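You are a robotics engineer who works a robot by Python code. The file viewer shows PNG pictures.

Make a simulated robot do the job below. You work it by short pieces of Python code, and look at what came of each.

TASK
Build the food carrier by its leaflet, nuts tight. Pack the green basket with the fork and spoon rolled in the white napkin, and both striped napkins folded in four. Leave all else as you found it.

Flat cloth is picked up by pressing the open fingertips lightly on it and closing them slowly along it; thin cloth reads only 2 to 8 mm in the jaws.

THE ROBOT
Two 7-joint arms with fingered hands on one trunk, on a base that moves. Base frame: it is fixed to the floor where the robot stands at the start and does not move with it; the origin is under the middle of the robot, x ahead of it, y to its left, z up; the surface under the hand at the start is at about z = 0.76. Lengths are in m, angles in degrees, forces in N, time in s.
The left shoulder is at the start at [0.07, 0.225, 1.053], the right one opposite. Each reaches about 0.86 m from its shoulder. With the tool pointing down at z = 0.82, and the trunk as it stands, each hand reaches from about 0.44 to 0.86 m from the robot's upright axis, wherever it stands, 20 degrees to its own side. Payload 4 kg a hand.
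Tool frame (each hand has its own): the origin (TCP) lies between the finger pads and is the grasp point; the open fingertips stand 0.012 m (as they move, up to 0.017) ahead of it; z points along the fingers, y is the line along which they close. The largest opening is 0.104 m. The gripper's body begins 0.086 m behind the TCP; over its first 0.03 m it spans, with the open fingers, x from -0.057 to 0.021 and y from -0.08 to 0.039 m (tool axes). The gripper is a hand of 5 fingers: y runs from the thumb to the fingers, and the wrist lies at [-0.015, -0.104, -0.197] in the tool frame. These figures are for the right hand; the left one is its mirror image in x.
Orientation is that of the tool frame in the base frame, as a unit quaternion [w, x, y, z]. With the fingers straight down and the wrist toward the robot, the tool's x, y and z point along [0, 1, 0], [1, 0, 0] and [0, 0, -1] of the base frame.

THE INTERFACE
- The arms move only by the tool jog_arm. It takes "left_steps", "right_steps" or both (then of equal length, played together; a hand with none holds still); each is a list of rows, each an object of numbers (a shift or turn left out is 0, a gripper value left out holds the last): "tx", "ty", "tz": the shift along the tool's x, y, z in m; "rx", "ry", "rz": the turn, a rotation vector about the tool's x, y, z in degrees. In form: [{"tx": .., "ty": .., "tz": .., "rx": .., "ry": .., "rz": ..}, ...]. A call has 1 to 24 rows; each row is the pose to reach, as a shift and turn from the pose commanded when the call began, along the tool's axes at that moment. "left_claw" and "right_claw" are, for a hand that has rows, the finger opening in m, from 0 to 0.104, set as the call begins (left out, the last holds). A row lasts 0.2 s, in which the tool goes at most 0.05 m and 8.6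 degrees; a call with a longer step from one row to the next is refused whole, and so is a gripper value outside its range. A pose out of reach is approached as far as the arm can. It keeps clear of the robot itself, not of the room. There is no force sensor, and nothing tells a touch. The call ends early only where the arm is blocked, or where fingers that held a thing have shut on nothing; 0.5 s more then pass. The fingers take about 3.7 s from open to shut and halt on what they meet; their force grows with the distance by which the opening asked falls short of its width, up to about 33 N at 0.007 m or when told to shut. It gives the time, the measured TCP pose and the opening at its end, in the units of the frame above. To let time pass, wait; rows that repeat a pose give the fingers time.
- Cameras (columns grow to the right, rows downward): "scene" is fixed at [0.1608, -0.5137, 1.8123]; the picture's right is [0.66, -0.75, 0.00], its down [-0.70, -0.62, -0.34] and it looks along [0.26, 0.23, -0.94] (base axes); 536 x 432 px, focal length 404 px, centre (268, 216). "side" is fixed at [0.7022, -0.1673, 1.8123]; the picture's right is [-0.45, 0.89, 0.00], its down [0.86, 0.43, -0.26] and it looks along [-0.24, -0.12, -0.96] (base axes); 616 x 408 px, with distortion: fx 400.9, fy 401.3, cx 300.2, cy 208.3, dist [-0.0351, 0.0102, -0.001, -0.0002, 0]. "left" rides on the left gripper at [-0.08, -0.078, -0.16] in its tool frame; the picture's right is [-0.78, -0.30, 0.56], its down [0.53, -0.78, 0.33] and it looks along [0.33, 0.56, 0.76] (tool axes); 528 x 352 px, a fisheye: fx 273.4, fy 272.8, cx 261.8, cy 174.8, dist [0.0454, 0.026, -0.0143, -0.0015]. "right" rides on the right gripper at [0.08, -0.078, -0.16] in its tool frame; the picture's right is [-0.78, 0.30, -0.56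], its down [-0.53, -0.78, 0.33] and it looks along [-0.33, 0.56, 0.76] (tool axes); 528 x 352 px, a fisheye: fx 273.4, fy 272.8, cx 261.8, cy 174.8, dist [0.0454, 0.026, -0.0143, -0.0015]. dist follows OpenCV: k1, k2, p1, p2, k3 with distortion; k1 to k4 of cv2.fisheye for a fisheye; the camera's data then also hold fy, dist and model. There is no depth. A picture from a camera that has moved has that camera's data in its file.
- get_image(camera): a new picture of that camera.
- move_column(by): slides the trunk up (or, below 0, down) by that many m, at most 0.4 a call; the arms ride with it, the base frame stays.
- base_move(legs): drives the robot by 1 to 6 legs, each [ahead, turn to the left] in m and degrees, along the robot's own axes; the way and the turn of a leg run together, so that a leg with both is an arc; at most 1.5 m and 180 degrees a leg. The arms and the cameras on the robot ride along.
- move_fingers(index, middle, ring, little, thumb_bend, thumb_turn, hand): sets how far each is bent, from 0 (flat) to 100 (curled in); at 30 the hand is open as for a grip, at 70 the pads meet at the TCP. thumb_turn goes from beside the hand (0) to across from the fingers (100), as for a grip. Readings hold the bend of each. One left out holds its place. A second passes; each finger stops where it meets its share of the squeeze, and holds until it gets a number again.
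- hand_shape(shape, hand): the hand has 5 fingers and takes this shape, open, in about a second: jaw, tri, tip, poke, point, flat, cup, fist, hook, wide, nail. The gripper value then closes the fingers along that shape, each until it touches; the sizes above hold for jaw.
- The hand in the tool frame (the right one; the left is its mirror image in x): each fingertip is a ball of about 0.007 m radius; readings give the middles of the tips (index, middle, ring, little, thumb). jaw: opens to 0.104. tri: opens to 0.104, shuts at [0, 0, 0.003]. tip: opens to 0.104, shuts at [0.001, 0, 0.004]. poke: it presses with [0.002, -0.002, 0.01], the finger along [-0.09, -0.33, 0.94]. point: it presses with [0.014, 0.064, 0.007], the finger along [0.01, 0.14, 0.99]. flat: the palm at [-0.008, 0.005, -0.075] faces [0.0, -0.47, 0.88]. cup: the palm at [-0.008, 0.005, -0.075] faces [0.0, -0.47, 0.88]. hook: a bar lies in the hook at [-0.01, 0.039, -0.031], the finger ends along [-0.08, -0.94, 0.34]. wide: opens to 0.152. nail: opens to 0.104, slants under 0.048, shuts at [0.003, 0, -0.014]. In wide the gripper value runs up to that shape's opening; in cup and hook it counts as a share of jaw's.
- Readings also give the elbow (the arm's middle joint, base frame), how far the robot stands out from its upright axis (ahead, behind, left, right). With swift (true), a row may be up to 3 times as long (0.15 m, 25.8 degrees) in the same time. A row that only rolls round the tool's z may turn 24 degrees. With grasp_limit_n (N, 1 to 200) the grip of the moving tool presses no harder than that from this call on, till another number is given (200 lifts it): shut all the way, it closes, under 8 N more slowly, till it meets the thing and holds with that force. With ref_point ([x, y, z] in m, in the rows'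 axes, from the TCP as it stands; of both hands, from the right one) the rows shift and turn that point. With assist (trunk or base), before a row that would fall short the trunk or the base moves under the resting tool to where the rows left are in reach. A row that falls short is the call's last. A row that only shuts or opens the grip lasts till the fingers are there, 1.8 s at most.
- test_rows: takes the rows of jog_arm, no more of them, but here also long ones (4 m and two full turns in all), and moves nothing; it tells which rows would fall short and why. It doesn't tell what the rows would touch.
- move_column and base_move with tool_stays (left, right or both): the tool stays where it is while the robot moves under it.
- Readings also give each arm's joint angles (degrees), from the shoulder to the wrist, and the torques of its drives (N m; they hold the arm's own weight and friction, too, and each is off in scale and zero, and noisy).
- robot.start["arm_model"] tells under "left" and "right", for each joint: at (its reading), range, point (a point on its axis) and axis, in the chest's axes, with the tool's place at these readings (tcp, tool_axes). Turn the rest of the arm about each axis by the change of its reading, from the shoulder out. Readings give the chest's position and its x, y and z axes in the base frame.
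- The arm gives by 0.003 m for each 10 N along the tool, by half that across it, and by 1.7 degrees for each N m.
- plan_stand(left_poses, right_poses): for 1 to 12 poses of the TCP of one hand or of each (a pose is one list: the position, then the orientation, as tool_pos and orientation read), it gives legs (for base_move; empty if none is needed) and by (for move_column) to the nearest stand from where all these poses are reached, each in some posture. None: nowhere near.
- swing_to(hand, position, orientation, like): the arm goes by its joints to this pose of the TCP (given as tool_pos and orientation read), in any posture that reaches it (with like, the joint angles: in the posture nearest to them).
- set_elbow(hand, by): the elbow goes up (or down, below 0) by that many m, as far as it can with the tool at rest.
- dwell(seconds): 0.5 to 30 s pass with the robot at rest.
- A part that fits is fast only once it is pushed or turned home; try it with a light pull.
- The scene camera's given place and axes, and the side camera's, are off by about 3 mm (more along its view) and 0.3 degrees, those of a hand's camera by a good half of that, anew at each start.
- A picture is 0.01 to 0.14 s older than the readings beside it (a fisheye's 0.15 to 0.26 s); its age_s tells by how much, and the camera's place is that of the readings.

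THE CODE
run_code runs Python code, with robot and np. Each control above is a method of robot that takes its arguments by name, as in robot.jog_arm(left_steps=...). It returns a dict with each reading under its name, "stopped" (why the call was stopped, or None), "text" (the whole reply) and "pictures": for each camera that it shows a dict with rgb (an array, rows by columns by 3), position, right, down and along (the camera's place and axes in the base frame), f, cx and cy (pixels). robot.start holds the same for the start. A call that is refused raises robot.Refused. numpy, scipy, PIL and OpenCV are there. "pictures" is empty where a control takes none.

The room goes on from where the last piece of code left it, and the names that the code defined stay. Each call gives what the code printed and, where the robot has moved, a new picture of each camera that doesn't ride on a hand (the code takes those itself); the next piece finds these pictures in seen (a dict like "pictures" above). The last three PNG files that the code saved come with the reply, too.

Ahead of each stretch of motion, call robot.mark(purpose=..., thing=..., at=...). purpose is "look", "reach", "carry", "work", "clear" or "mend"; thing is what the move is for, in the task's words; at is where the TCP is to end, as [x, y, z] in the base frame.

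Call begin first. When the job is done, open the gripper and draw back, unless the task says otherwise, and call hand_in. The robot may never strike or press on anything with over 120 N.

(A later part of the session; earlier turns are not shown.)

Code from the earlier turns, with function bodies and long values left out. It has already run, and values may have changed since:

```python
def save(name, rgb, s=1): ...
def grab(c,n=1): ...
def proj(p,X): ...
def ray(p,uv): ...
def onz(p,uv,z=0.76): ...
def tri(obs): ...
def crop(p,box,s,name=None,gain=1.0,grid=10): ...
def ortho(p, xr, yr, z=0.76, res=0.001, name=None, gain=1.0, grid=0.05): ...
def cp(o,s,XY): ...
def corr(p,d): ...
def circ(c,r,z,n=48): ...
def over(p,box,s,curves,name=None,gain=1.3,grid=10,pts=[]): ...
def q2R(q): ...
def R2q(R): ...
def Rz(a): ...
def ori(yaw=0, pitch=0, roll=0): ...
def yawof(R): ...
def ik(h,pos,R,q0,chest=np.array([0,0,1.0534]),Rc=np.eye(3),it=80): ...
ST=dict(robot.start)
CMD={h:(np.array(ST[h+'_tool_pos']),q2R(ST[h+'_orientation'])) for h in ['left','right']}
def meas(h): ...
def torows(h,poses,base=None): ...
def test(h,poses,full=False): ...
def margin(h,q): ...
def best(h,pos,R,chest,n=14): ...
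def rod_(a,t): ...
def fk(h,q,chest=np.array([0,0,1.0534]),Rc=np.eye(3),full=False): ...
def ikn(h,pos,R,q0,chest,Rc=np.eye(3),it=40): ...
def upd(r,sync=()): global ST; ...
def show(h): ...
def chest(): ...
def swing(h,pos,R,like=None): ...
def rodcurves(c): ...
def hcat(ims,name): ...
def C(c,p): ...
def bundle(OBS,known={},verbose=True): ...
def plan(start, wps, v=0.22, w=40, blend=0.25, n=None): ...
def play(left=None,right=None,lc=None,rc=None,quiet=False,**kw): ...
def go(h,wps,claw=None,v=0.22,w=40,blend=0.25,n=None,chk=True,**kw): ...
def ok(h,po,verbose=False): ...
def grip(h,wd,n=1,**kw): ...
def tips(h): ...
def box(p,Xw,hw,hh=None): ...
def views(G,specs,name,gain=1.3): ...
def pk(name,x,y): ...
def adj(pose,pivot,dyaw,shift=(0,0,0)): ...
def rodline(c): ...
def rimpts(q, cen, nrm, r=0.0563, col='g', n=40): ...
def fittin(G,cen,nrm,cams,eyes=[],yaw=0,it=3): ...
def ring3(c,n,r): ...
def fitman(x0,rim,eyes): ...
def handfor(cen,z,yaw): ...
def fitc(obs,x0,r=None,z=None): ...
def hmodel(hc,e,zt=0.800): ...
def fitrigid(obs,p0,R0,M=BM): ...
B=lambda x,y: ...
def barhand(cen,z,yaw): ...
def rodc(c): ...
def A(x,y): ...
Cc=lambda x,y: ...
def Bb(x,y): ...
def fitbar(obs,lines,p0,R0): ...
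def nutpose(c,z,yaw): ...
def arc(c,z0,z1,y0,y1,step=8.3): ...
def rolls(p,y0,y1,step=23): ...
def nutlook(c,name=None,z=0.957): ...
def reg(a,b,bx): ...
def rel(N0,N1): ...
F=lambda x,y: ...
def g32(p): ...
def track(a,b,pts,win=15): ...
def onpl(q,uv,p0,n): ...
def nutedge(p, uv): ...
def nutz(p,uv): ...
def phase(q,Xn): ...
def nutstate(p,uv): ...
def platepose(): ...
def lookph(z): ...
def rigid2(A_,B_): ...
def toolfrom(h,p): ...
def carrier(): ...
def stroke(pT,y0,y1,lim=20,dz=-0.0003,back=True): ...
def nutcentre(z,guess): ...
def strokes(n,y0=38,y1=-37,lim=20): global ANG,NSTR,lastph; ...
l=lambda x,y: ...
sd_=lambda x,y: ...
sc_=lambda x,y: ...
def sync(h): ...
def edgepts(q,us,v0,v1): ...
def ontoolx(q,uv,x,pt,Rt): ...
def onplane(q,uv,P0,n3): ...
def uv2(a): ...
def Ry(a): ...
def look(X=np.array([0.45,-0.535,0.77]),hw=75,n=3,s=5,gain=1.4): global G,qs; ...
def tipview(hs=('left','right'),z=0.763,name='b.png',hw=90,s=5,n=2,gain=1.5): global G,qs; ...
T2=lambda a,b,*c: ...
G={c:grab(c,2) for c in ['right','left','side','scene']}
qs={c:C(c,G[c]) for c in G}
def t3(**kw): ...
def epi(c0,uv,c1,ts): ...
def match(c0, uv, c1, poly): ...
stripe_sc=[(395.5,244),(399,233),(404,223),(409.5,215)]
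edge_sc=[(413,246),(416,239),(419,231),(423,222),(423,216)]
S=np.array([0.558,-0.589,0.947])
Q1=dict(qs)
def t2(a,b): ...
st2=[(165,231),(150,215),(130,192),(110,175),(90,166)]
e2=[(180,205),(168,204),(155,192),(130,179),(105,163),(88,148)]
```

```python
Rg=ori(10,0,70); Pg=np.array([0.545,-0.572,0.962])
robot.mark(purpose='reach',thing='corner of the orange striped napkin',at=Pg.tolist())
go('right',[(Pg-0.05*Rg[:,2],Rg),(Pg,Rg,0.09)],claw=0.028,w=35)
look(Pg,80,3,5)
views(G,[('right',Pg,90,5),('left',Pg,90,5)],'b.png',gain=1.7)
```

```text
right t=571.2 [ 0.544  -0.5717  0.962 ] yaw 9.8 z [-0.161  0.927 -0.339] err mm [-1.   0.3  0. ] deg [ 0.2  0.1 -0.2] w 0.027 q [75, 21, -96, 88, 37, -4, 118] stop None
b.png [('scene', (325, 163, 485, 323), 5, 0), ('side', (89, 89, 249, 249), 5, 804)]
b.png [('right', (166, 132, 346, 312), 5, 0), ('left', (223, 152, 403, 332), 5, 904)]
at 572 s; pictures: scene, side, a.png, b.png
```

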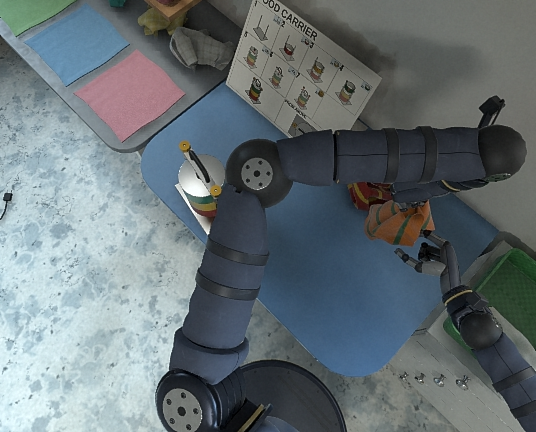

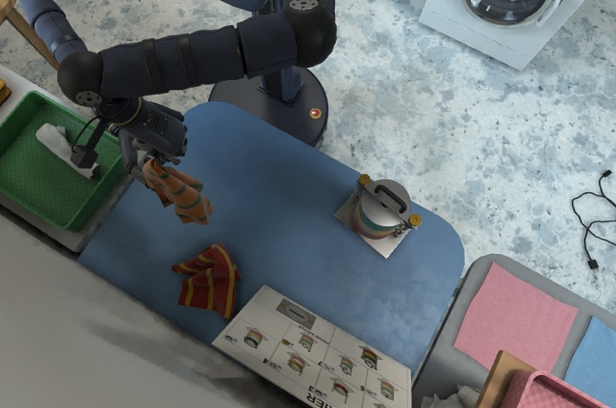

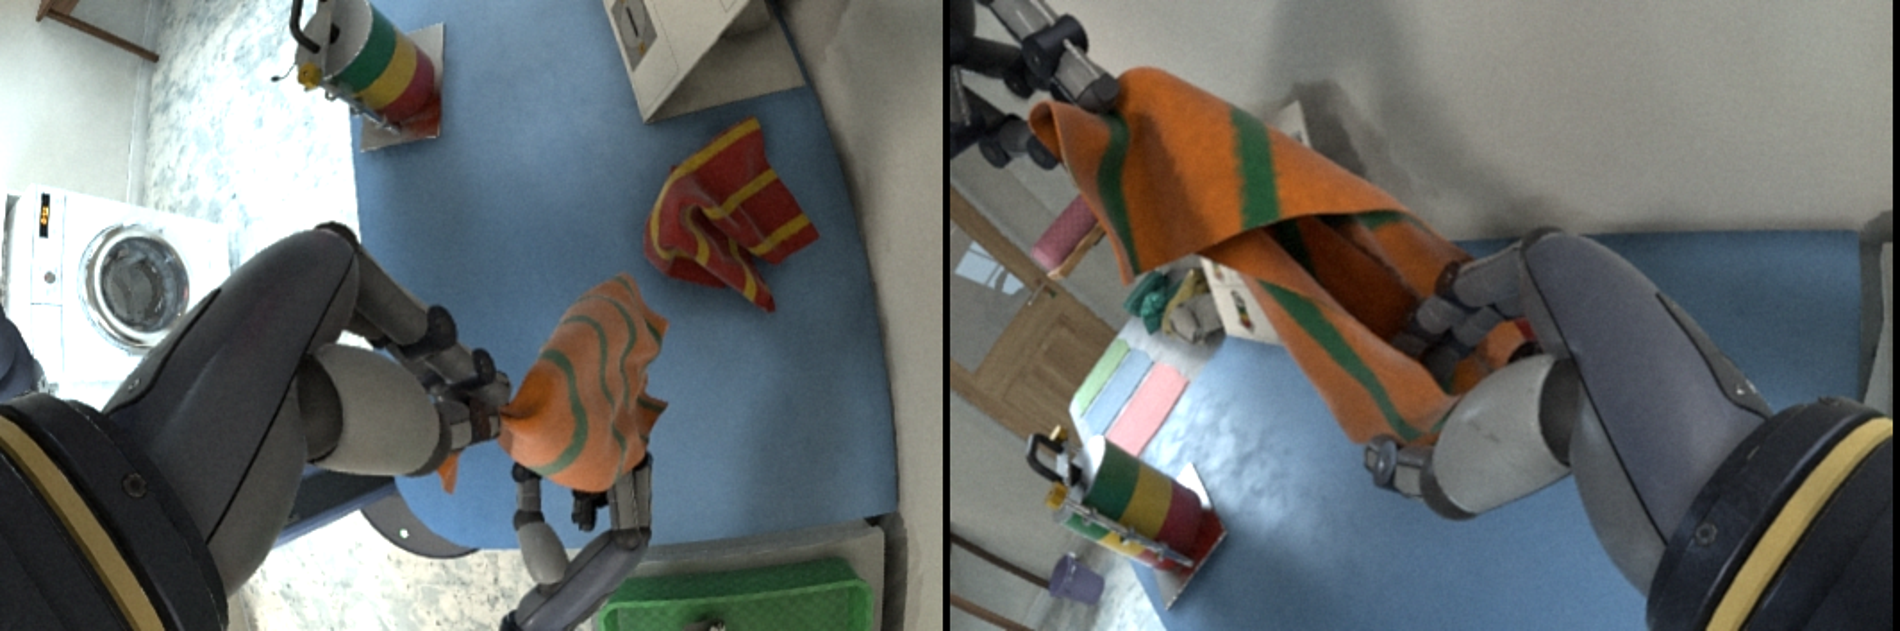

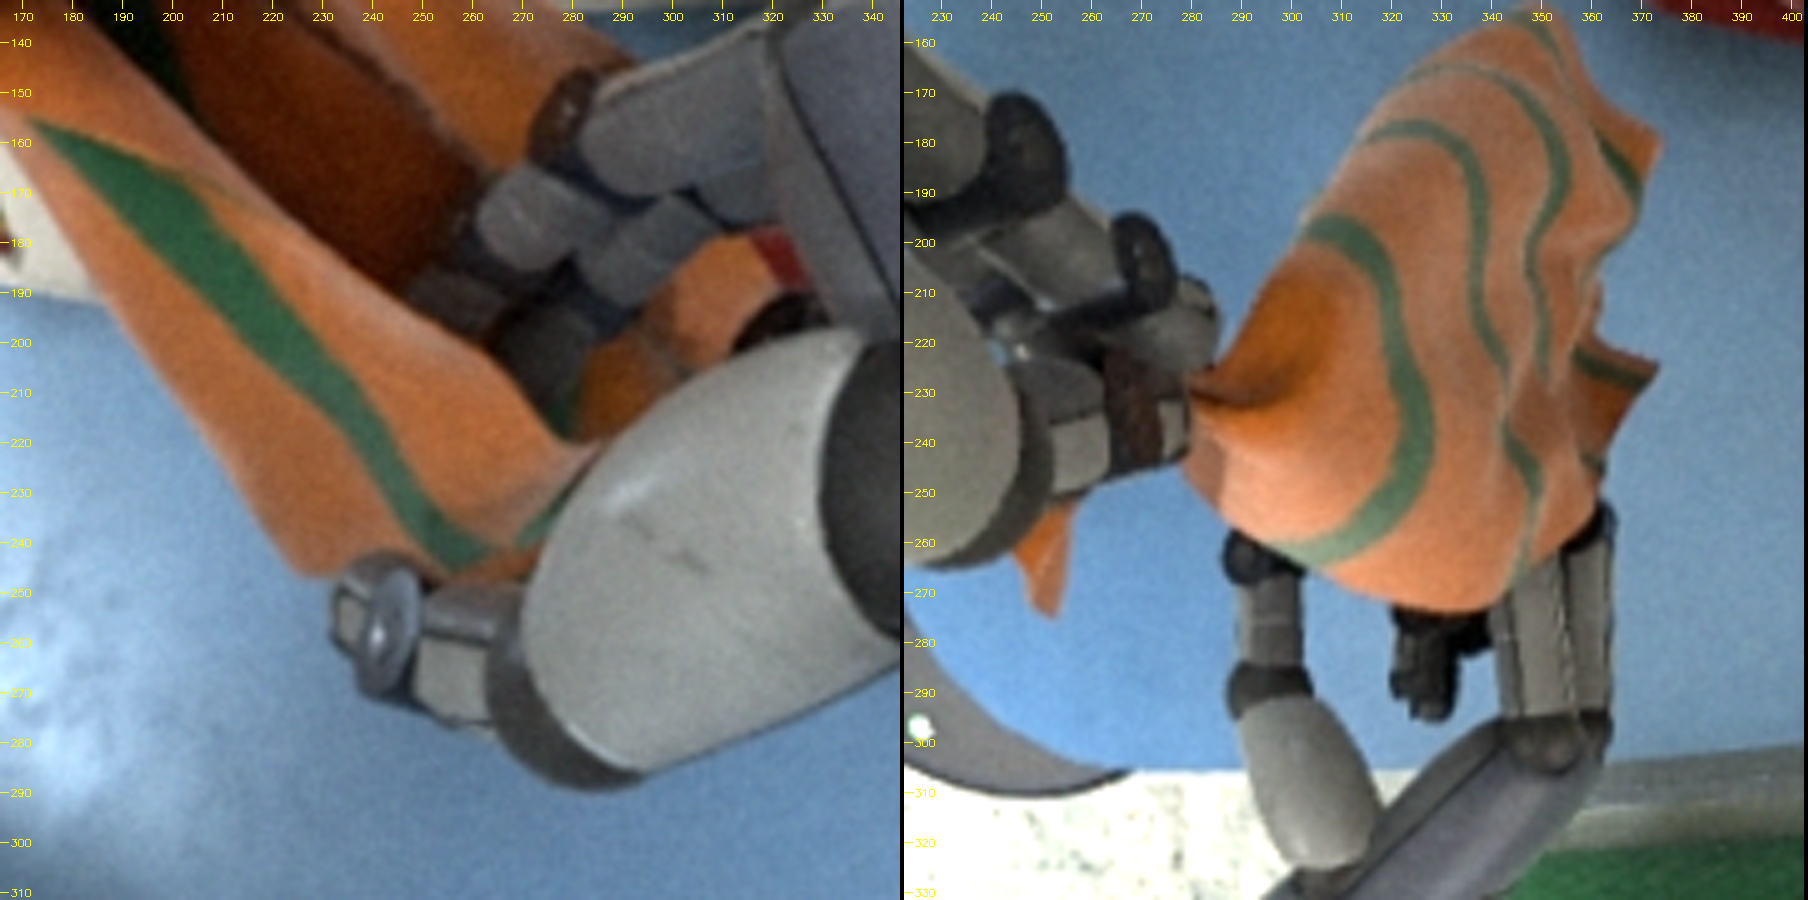

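```python
grip('right',0.0,n=2,grasp_limit_n=12)
print(np.round(ST['right_fingertips'],4))
look(Pg,80,3,5)
views(G,[('right',Pg,90,5),('left',Pg,90,5)],'b.png',gain=1.7)
```

```text
right t=573.8 [ 0.5442 -0.5714  0.9617] yaw 9.8 z [-0.161  0.927 -0.339] err mm [-0.8  0.6 -0.3] deg [ 0.2  0.1 -0.2] w 0.0 q [75, 21, -96, 88, 37, -4, 118] stop None
[[ 0.0071  0.0002  0.0032]
 [-0.0082  0.0017  0.0045]
 [-0.0254 -0.0068 -0.0609]
 [-0.0361 -0.0078 -0.0671]
 [-0.0011 -0.008   0.0036]]
b.png [('scene', (325, 163, 485, 323), 5, 0), ('side', (89, 89, 249, 249), 5, 804)]
b.png [('right', (166, 132, 346, 312), 5, 0), ('left', (223, 152, 403, 332), 5, 904)]
at 574 s; pictures: scene, side, a.png, b.png
```

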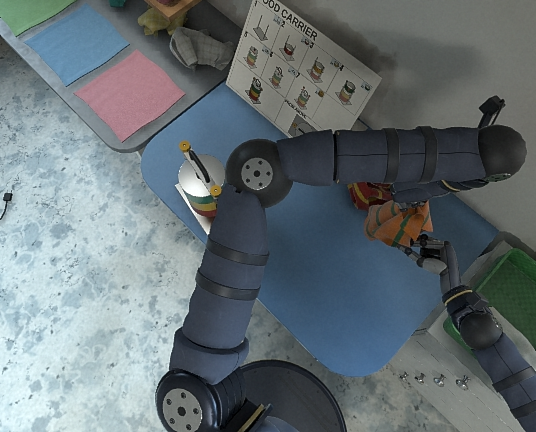

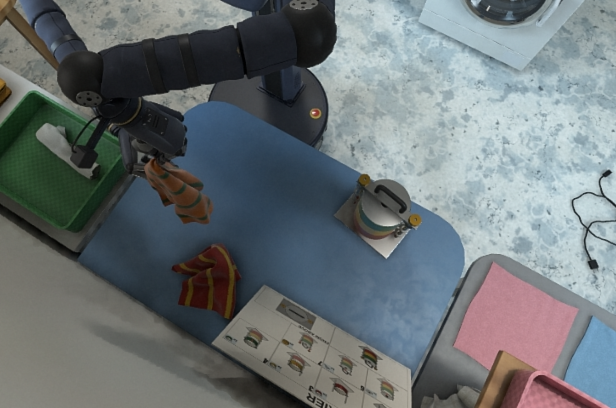

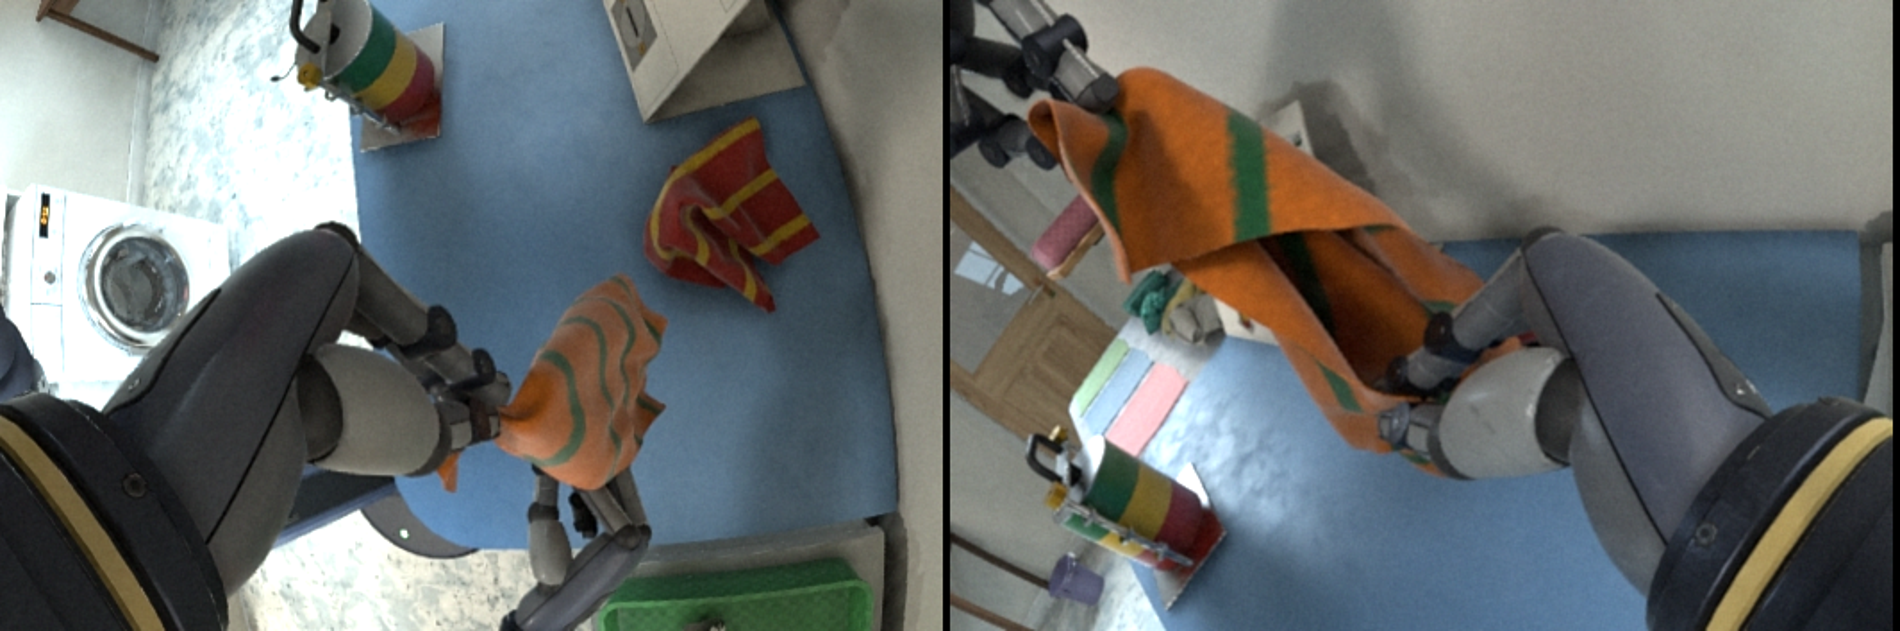

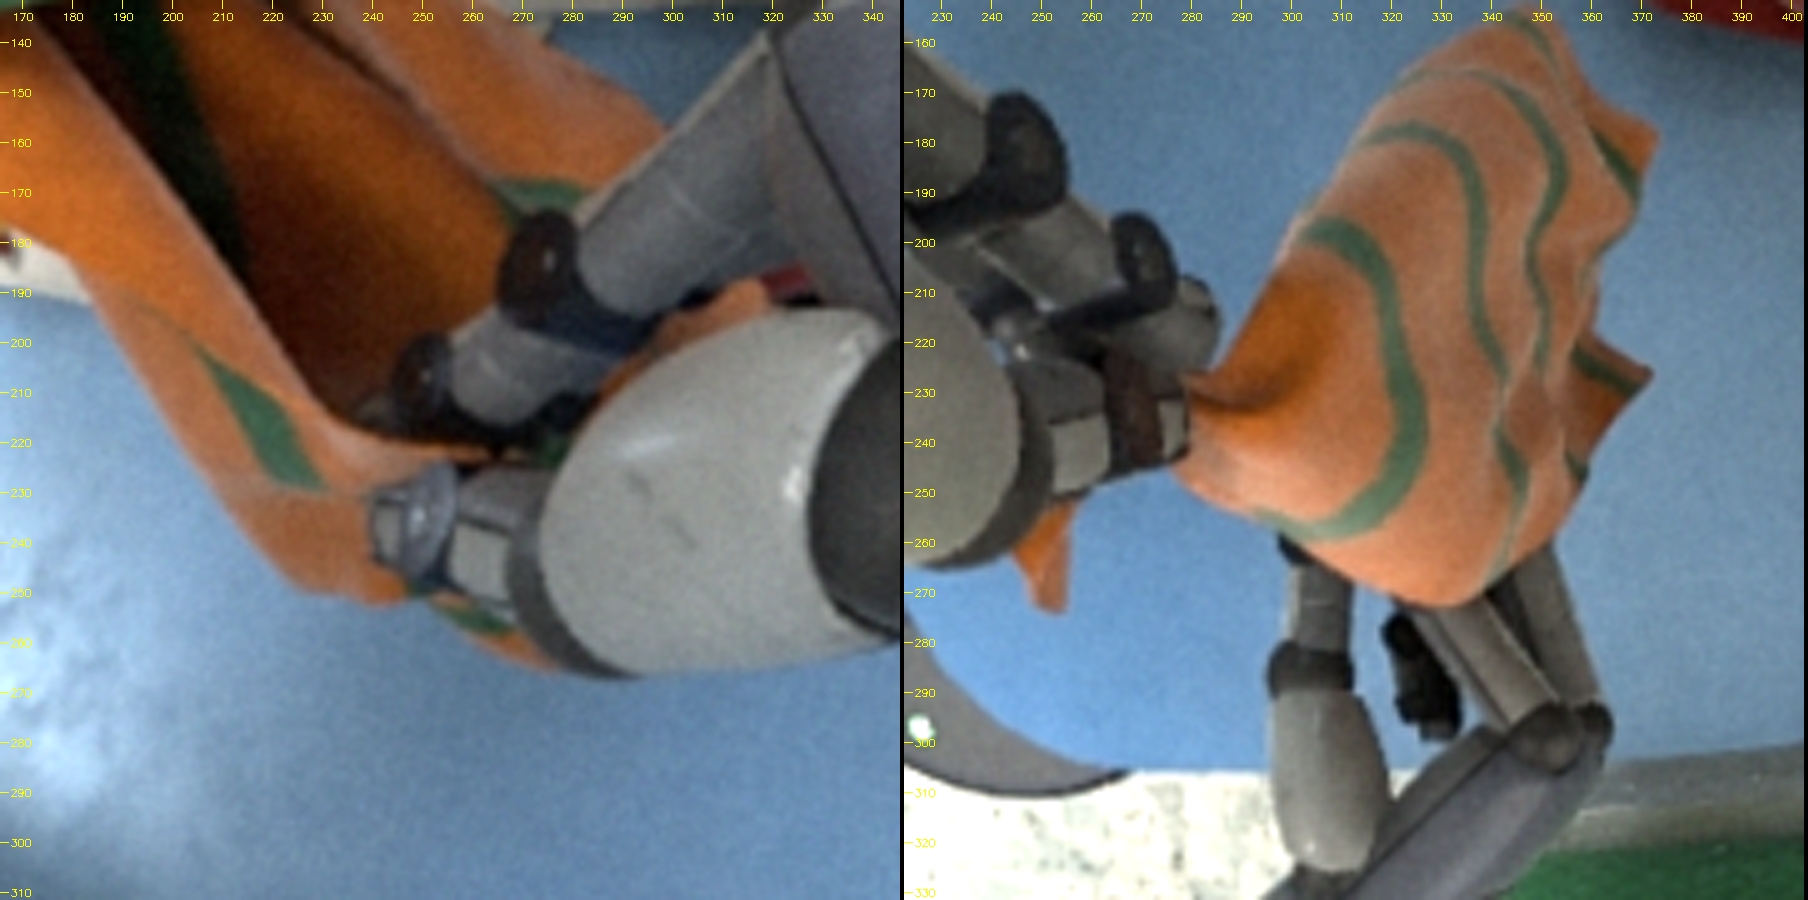

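```python
print(ST['right_elbow'],ST['left_elbow'])
pl=plan(CMD['left'],[([0.55,-0.52,1.125],ori(62,-12,-15)),([0.535,-0.51,1.13],ori(15,0,-30))],w=40)
pr=plan(CMD['right'],[([0.535,-0.645,1.03],ori(10,0,62)),([0.525,-0.675,1.13],ori(8,0,50))],w=30,n=len(pl))
d=[np.linalg.norm(a[0]-b[0]) for a,b in zip(pl,pr)]; print(np.round(d,3))
a=ok('left',pl); b=ok('right',pr); print(len(pl),len(pr),a,b)
if a and b:
    robot.mark(purpose='carry',thing='orange striped napkin',at=[0.525,-0.675,1.13])
    play(left=pl,right=pr)
    print(ST['right_elbow'],ST['left_elbow'])
    look(np.array([0.53,-0.6,1.0]),130,2,3)
```

```text
[0.323, -1.04, 1.085] [0.339, -0.341, 1.313]
[0.163 0.16  0.155 0.153 0.153 0.154 0.154 0.153 0.153 0.155 0.159 0.163 0.165]
13 13 True True
left t=577.1 [ 0.535  -0.5101  1.1304] yaw 14.9 z [ 0.129 -0.489 -0.863] err mm [ 0.  -0.1  0.4] deg [-0.4 -0.  -0.1] w 0.0 q [123, 66, -106, 119, 78, -61, 88] stop None
right t=577.1 [ 0.5237 -0.6735  1.1301] yaw 7.8 z [-0.104  0.758 -0.644] err mm [-1.3  1.5  0.1] deg [-0.1  0.  -0.2] w 0.0 q [139, 18, -143, 104, 58, 8, 136] stop None
[0.24, -1.025, 1.402] [0.22, -0.183, 1.25]
b.png [('scene', (276, 122, 536, 382), 3, 0), ('side', (27, 22, 287, 282), 3, 784)]
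at 578 s; pictures: scene, side, a.png, b.png
```

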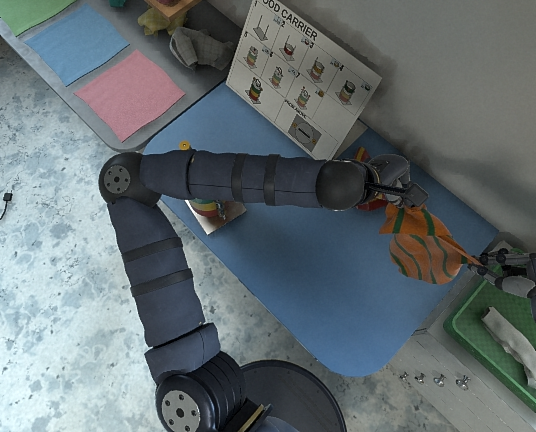

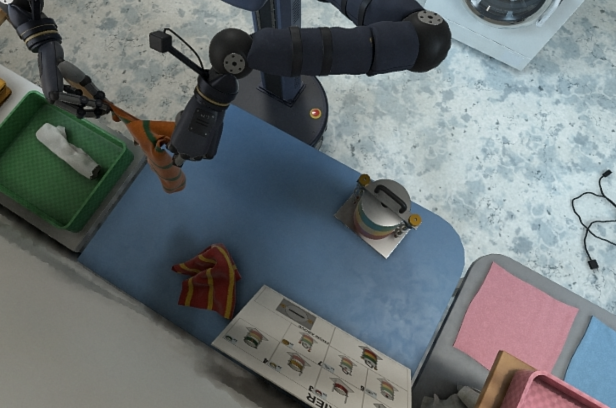

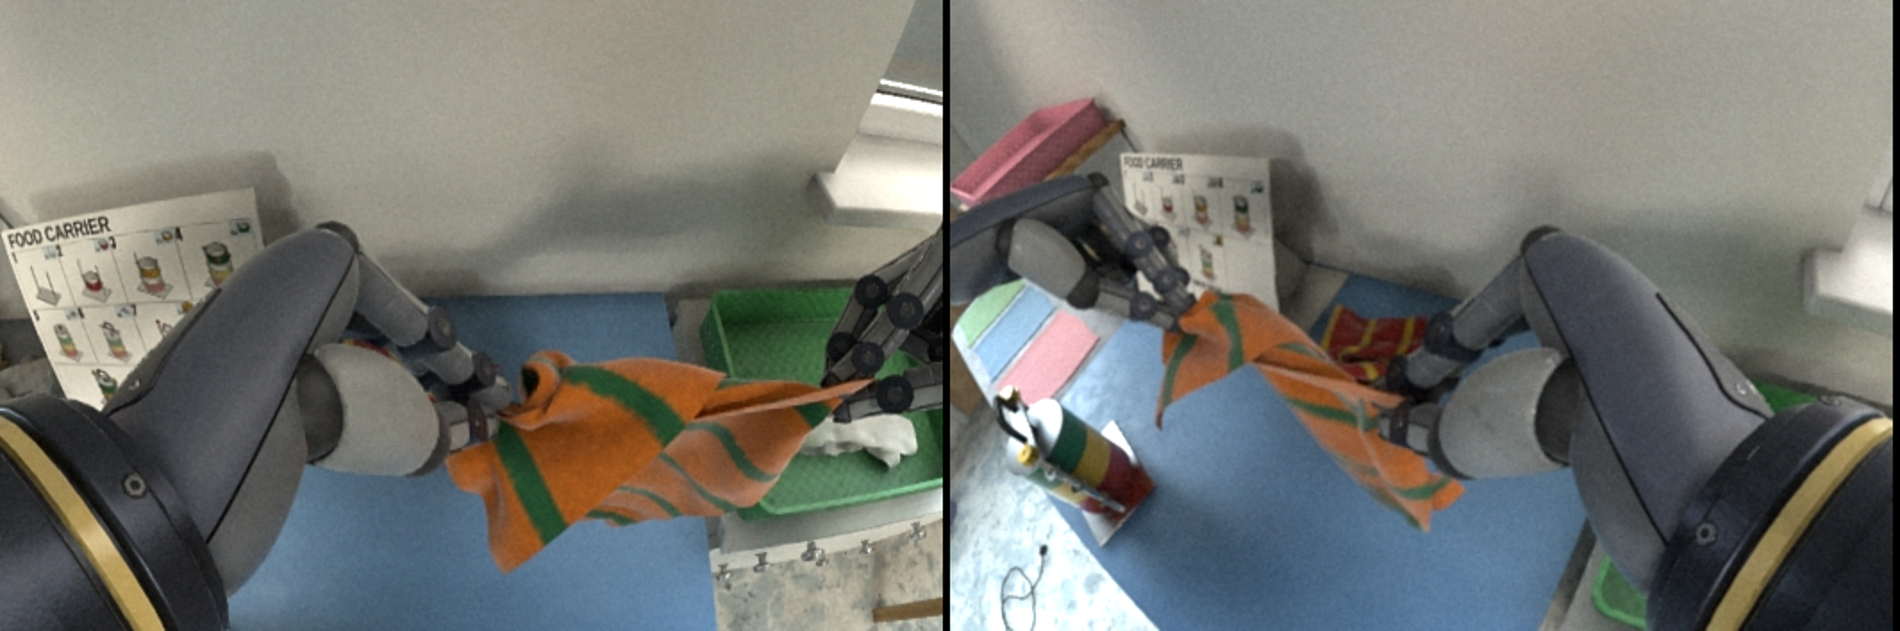

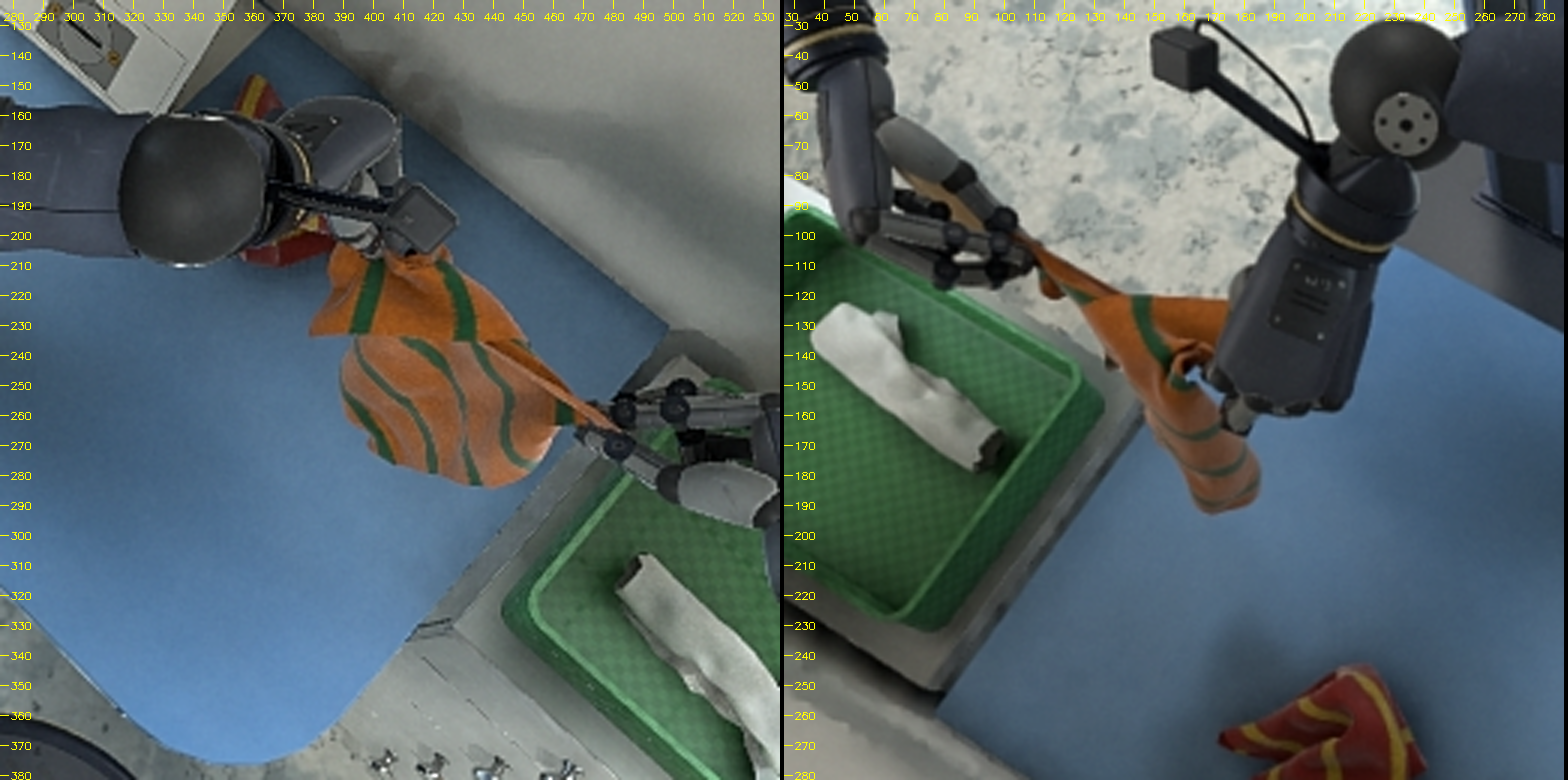

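```python
pl=[CMD['left']]*3+plan(CMD['left'],[([0.53,-0.485,1.14],ori(10,0,-38),0.08),([0.51,-0.51,1.02],ori(0,0,-65),0.14)],w=35)
pr=[CMD['right']]*5+plan(CMD['right'],[([0.525,-0.71,1.175],ori(4,5,15))],w=25,n=len(pl)-5)
a=ok('left',pl); b=ok('right',pr); print(len(pl),len(pr),a,b)
if a and b:
    robot.mark(purpose='reach',thing='second corner of the orange striped napkin',at=[0.51,-0.51,1.02])
    play(left=pl,right=pr,lc=0.035)
    print(ST['right_elbow'],ST['left_elbow'])
    import time; time.sleep(1.0)
    look(np.array([0.53,-0.68,1.0]),130,3,3)
```

```text
right hand would fall short: row 9, 10, 11, 12, 13, 14 (row 9: joint 3, 7 at its end (1 is at the shoulder); short by 0.008 m and 5.0 degrees; another posture of the arm reaches the last pose; with assist the robot looks for a place from which the rows are in reach)
11 14 True False
at 578 s; pictures: scene, side
```

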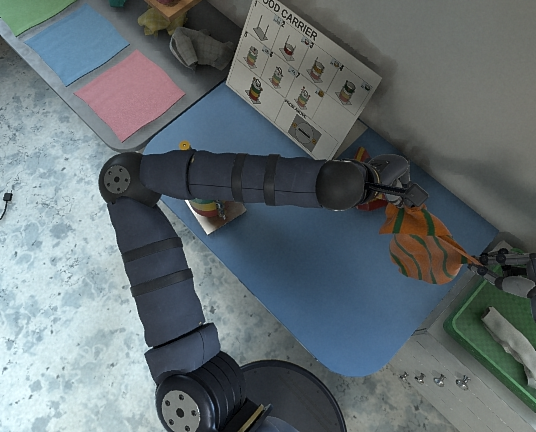

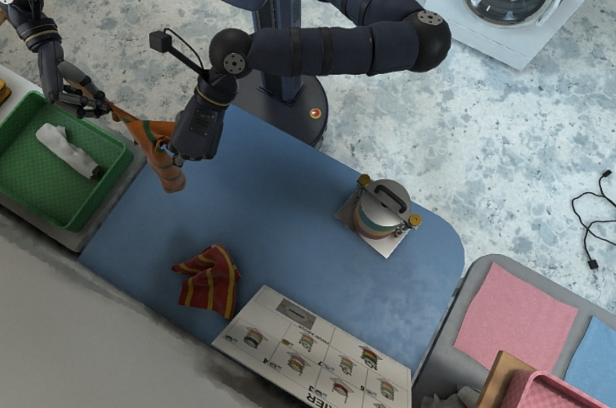

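```python
am=robot.start['arm_model']['right']
print(am if len(str(am))<2500 else str(am)[:2500])
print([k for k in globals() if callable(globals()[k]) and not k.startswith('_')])
for e in [([0.525,-0.71,1.175],ori(4,5,35)),([0.525,-0.71,1.175],ori(4,25,15)),([0.525,-0.71,1.175],ori(15,25,15)),([0.525,-0.71,1.175],ori(20,10,15)),([0.525,-0.71,1.175],ori(10,20,30)),([0.525,-0.71,1.175],ori(4,5,50))]:
    print(ok('right',plan(CMD['right'],[e],w=25)))
```

```text
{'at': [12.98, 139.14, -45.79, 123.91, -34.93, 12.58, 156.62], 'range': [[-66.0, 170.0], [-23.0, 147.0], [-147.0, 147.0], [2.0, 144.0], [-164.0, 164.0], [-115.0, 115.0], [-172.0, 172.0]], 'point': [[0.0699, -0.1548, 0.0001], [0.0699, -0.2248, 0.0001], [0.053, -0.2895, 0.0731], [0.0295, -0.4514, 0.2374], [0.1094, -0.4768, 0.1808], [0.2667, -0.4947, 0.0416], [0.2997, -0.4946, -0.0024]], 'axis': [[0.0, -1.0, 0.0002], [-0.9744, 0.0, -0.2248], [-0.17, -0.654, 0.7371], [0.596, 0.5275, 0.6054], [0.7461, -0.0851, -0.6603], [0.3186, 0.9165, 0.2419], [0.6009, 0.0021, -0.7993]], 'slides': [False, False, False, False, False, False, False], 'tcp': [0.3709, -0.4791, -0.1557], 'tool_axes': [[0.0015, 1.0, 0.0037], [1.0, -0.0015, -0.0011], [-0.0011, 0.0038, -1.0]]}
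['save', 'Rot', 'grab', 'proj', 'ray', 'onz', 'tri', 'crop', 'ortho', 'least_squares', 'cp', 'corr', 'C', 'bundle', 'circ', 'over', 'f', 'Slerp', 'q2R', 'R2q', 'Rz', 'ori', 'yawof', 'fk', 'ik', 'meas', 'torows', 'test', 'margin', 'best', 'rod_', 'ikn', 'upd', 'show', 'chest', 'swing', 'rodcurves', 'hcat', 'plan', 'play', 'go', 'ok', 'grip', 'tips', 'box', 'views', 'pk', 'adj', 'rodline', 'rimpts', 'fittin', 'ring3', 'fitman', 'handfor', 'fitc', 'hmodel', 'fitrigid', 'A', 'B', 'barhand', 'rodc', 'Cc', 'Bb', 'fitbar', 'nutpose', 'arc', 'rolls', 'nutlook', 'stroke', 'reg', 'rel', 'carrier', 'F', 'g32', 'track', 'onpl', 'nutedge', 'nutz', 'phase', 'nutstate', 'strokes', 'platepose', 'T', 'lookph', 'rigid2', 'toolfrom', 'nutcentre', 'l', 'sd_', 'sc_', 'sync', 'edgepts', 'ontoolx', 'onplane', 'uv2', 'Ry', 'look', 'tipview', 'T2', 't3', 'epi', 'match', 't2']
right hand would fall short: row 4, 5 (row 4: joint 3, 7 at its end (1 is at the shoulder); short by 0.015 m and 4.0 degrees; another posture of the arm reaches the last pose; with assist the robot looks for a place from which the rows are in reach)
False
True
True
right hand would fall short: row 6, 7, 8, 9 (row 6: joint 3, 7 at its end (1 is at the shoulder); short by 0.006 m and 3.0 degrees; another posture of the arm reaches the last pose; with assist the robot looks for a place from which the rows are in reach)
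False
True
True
at 578 s; pictures: scene, side
```

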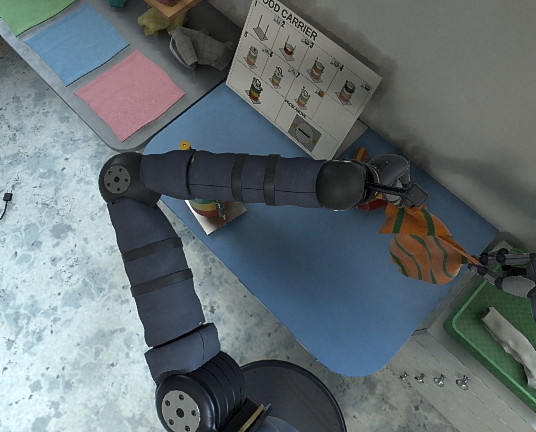

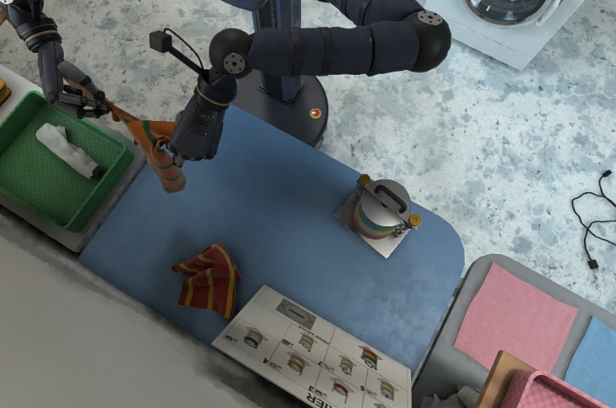

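```python
for pit,rl in [(20,0),(20,15),(25,25),(10,20)]:
    wp=[([0.525,-0.71,1.175],ori(4,25,20)),([0.45,-0.70,1.07],ori(0,25,max(rl,15))),([0.50,-0.70,0.98],ori(0,pit,rl)),([0.60,-0.70,0.88],ori(0,pit,rl)),([0.52,-0.70,0.85],ori(0,pit,rl)),([0.43,-0.70,0.78],ori(0,pit,rl))]
    print(pit,rl,ok('right',plan(CMD['right'],wp,w=25)))
r=robot.test_rows(right_steps=torows('right',plan(CMD['right'],wp[:1],w=25))); print(r['text'][:800])
```

```text
20 0 True
20 15 True
25 25 True
10 20 True
every row is in reach
right fingertips at the last pose, as now bent (base frame): [[0.524, -0.701, 1.175], [0.529, -0.714, 1.17], [0.501, -0.757, 1.222], [0.501, -0.77, 1.221], [0.519, -0.709, 1.168]]
at 578 s; pictures: scene, side
```

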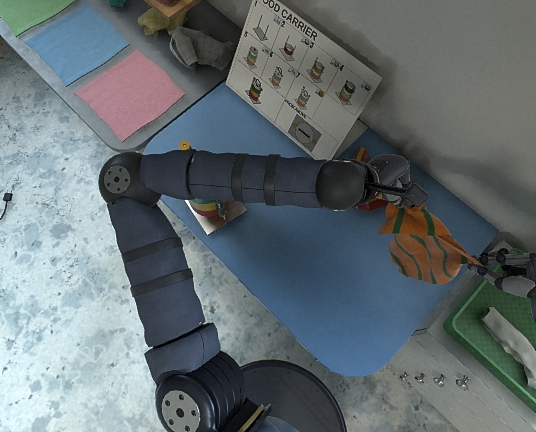

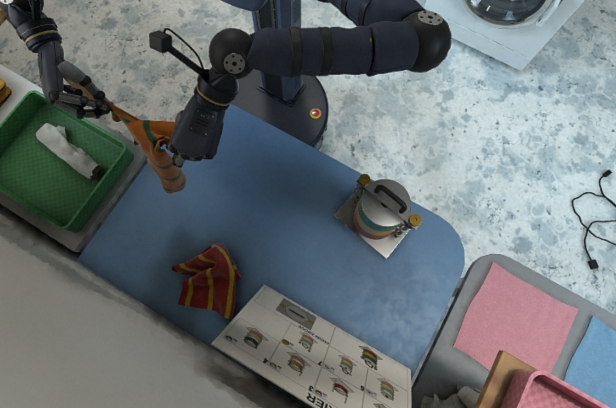

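```python
pl=[CMD['left']]*3+plan(CMD['left'],[([0.53,-0.485,1.14],ori(10,0,-38),0.08),([0.51,-0.51,1.02],ori(0,0,-65),0.14)],w=30,n=10)
pr=[CMD['right']]*4+plan(CMD['right'],[([0.525,-0.71,1.175],ori(4,25,20))],w=27,n=len(pl)-4)
a=ok('left',pl); b=ok('right',pr); print(len(pl),len(pr),a,b)
if a and b:
    robot.mark(purpose='reach',thing='second corner of the orange striped napkin',at=[0.51,-0.51,1.02])
    play(left=pl,right=pr,lc=0.035)
    print(ST['right_elbow'],ST['left_elbow'])
    import time; time.sleep(0.8)
    look(np.array([0.53,-0.68,1.0]),130,3,3)
```

```text
13 13 True True
left t=582.5 [ 0.5103 -0.5094  1.0202] yaw 0.2 z [ 0.005 -0.907 -0.422] err mm [0.3 0.6 0.2] deg [-0.  -0.3  0.2] w 0.0359 q [87, 82, -102, 116, 140, -12, 14] stop None
right t=582.5 [ 0.524  -0.7092  1.1751] yaw 4.1 z [ 0.371  0.369 -0.852] err mm [-1.   0.8  0.1] deg [-0.   0.1  0. ] w 0.0 q [146, 23, -129, 117, 51, -35, 121] stop None
[0.206, -1.042, 1.42] [0.16, -0.149, 1.163]
b.png [('scene', (276, 147, 536, 407), 3, 0), ('side', (0, 7, 260, 267), 3, 784)]
at 586 s; pictures: scene, side, a.png, b.png
```

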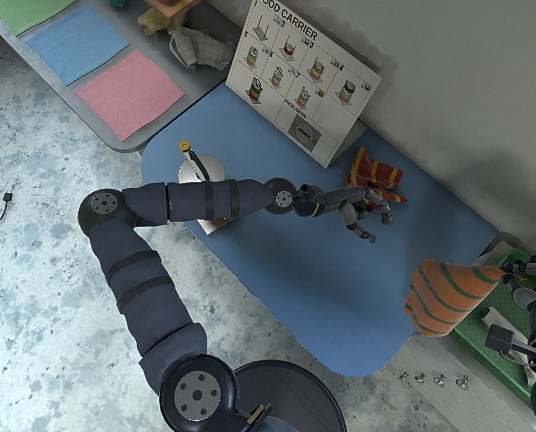

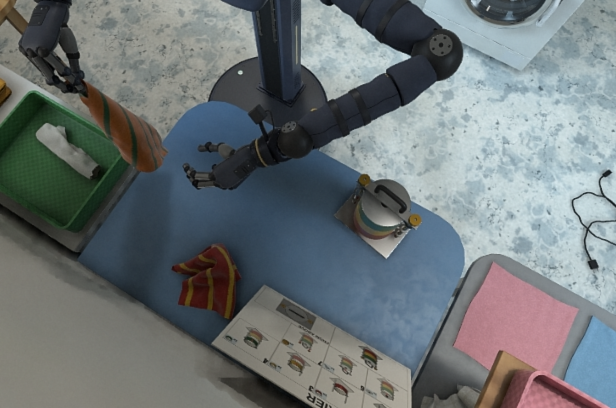

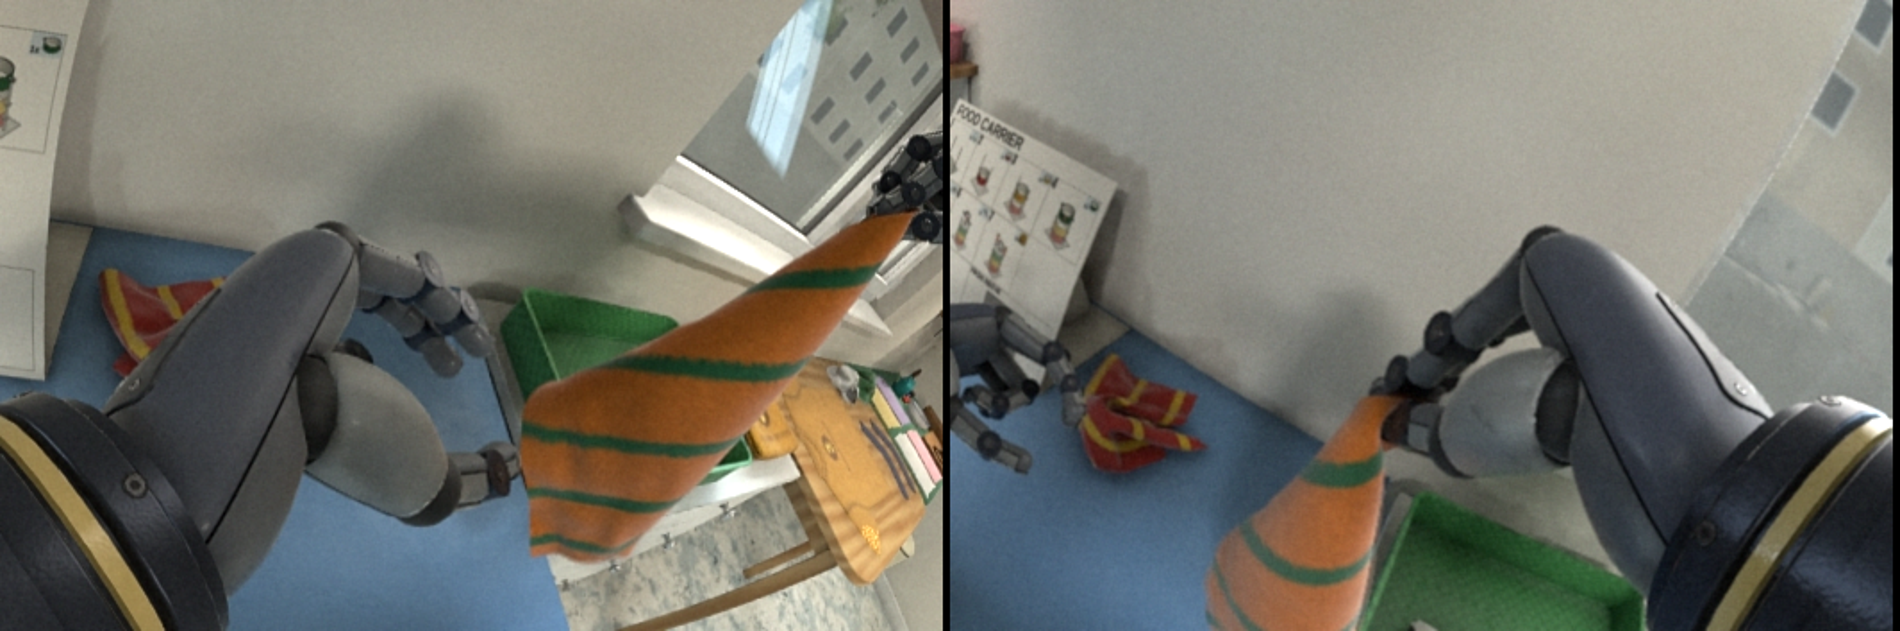

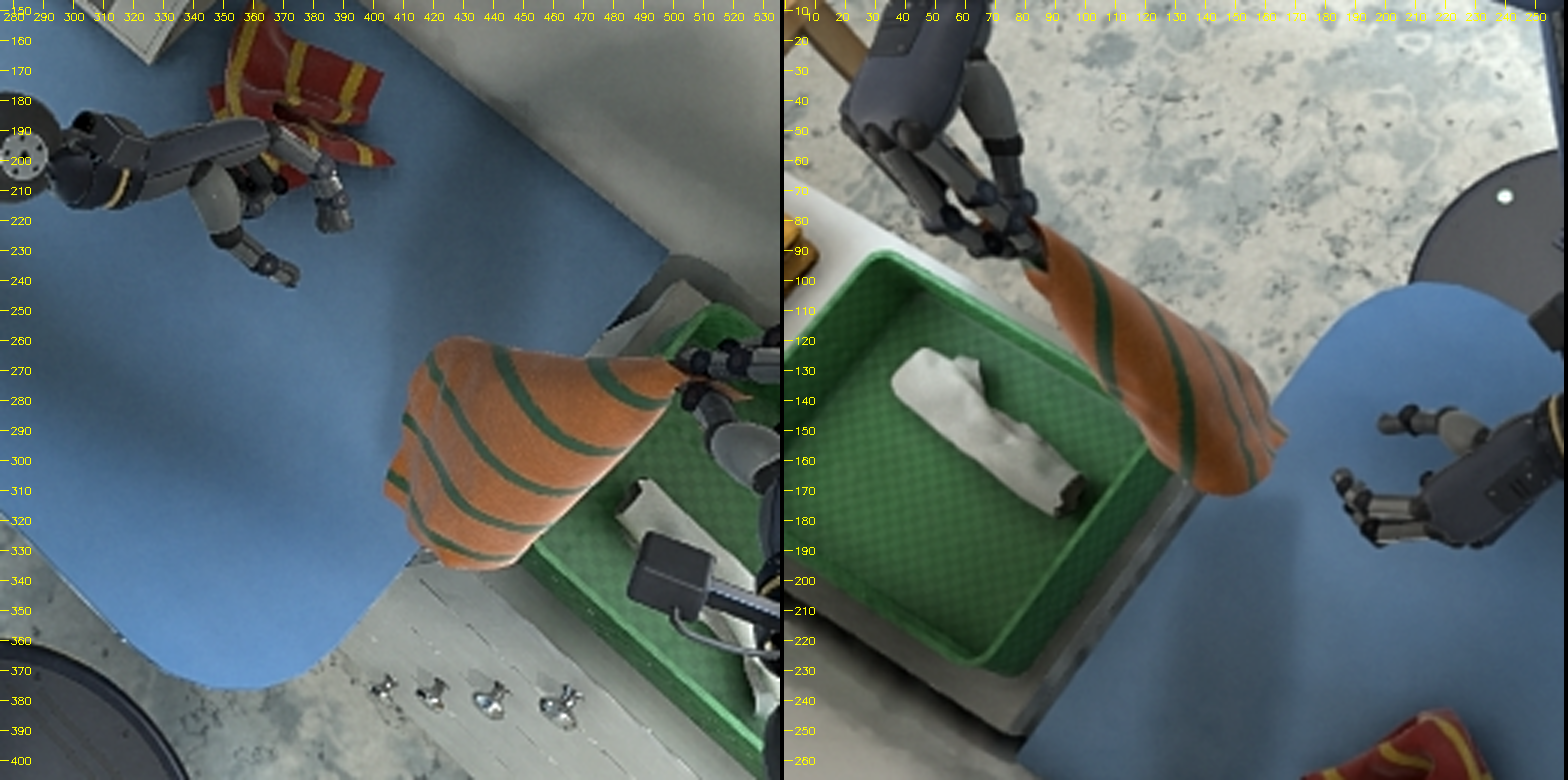

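```python
hcat([crop(qs['left'],(280,100,528,330),4,None,1.6,10),crop(qs['scene'],(395,245,536,345),6,None,1.4,10)],'a.png')
hcat([crop(qs['right'],(120,190,300,352),5,None,1.5,10),crop(qs['side'],(55,60,175,180),8,None,1.7,10)],'b.png')
print(t3(left=(297,308),scene=(404,311)),t3(left=(297,308),scene=(404,311),side=(167,151)))
print(t3(left=(294,225),scene=(425,261)),t3(left=(294,225),side=(150,171)))
print(t3(left=(330,313),scene=(432,335)))
```

```text
([0.471, -0.678, 0.808], [0.11, 0.07]) ([0.472, -0.68, 0.805], [0.75, 0.5, 0.5])
([0.56, -0.632, 0.919], [0.75, 0.44]) ([0.562, -0.632, 0.92], [0.3, 0.17])
([0.458, -0.757, 0.8], [7.2, 5.41])
at 586 s; pictures: a.png, b.png
```

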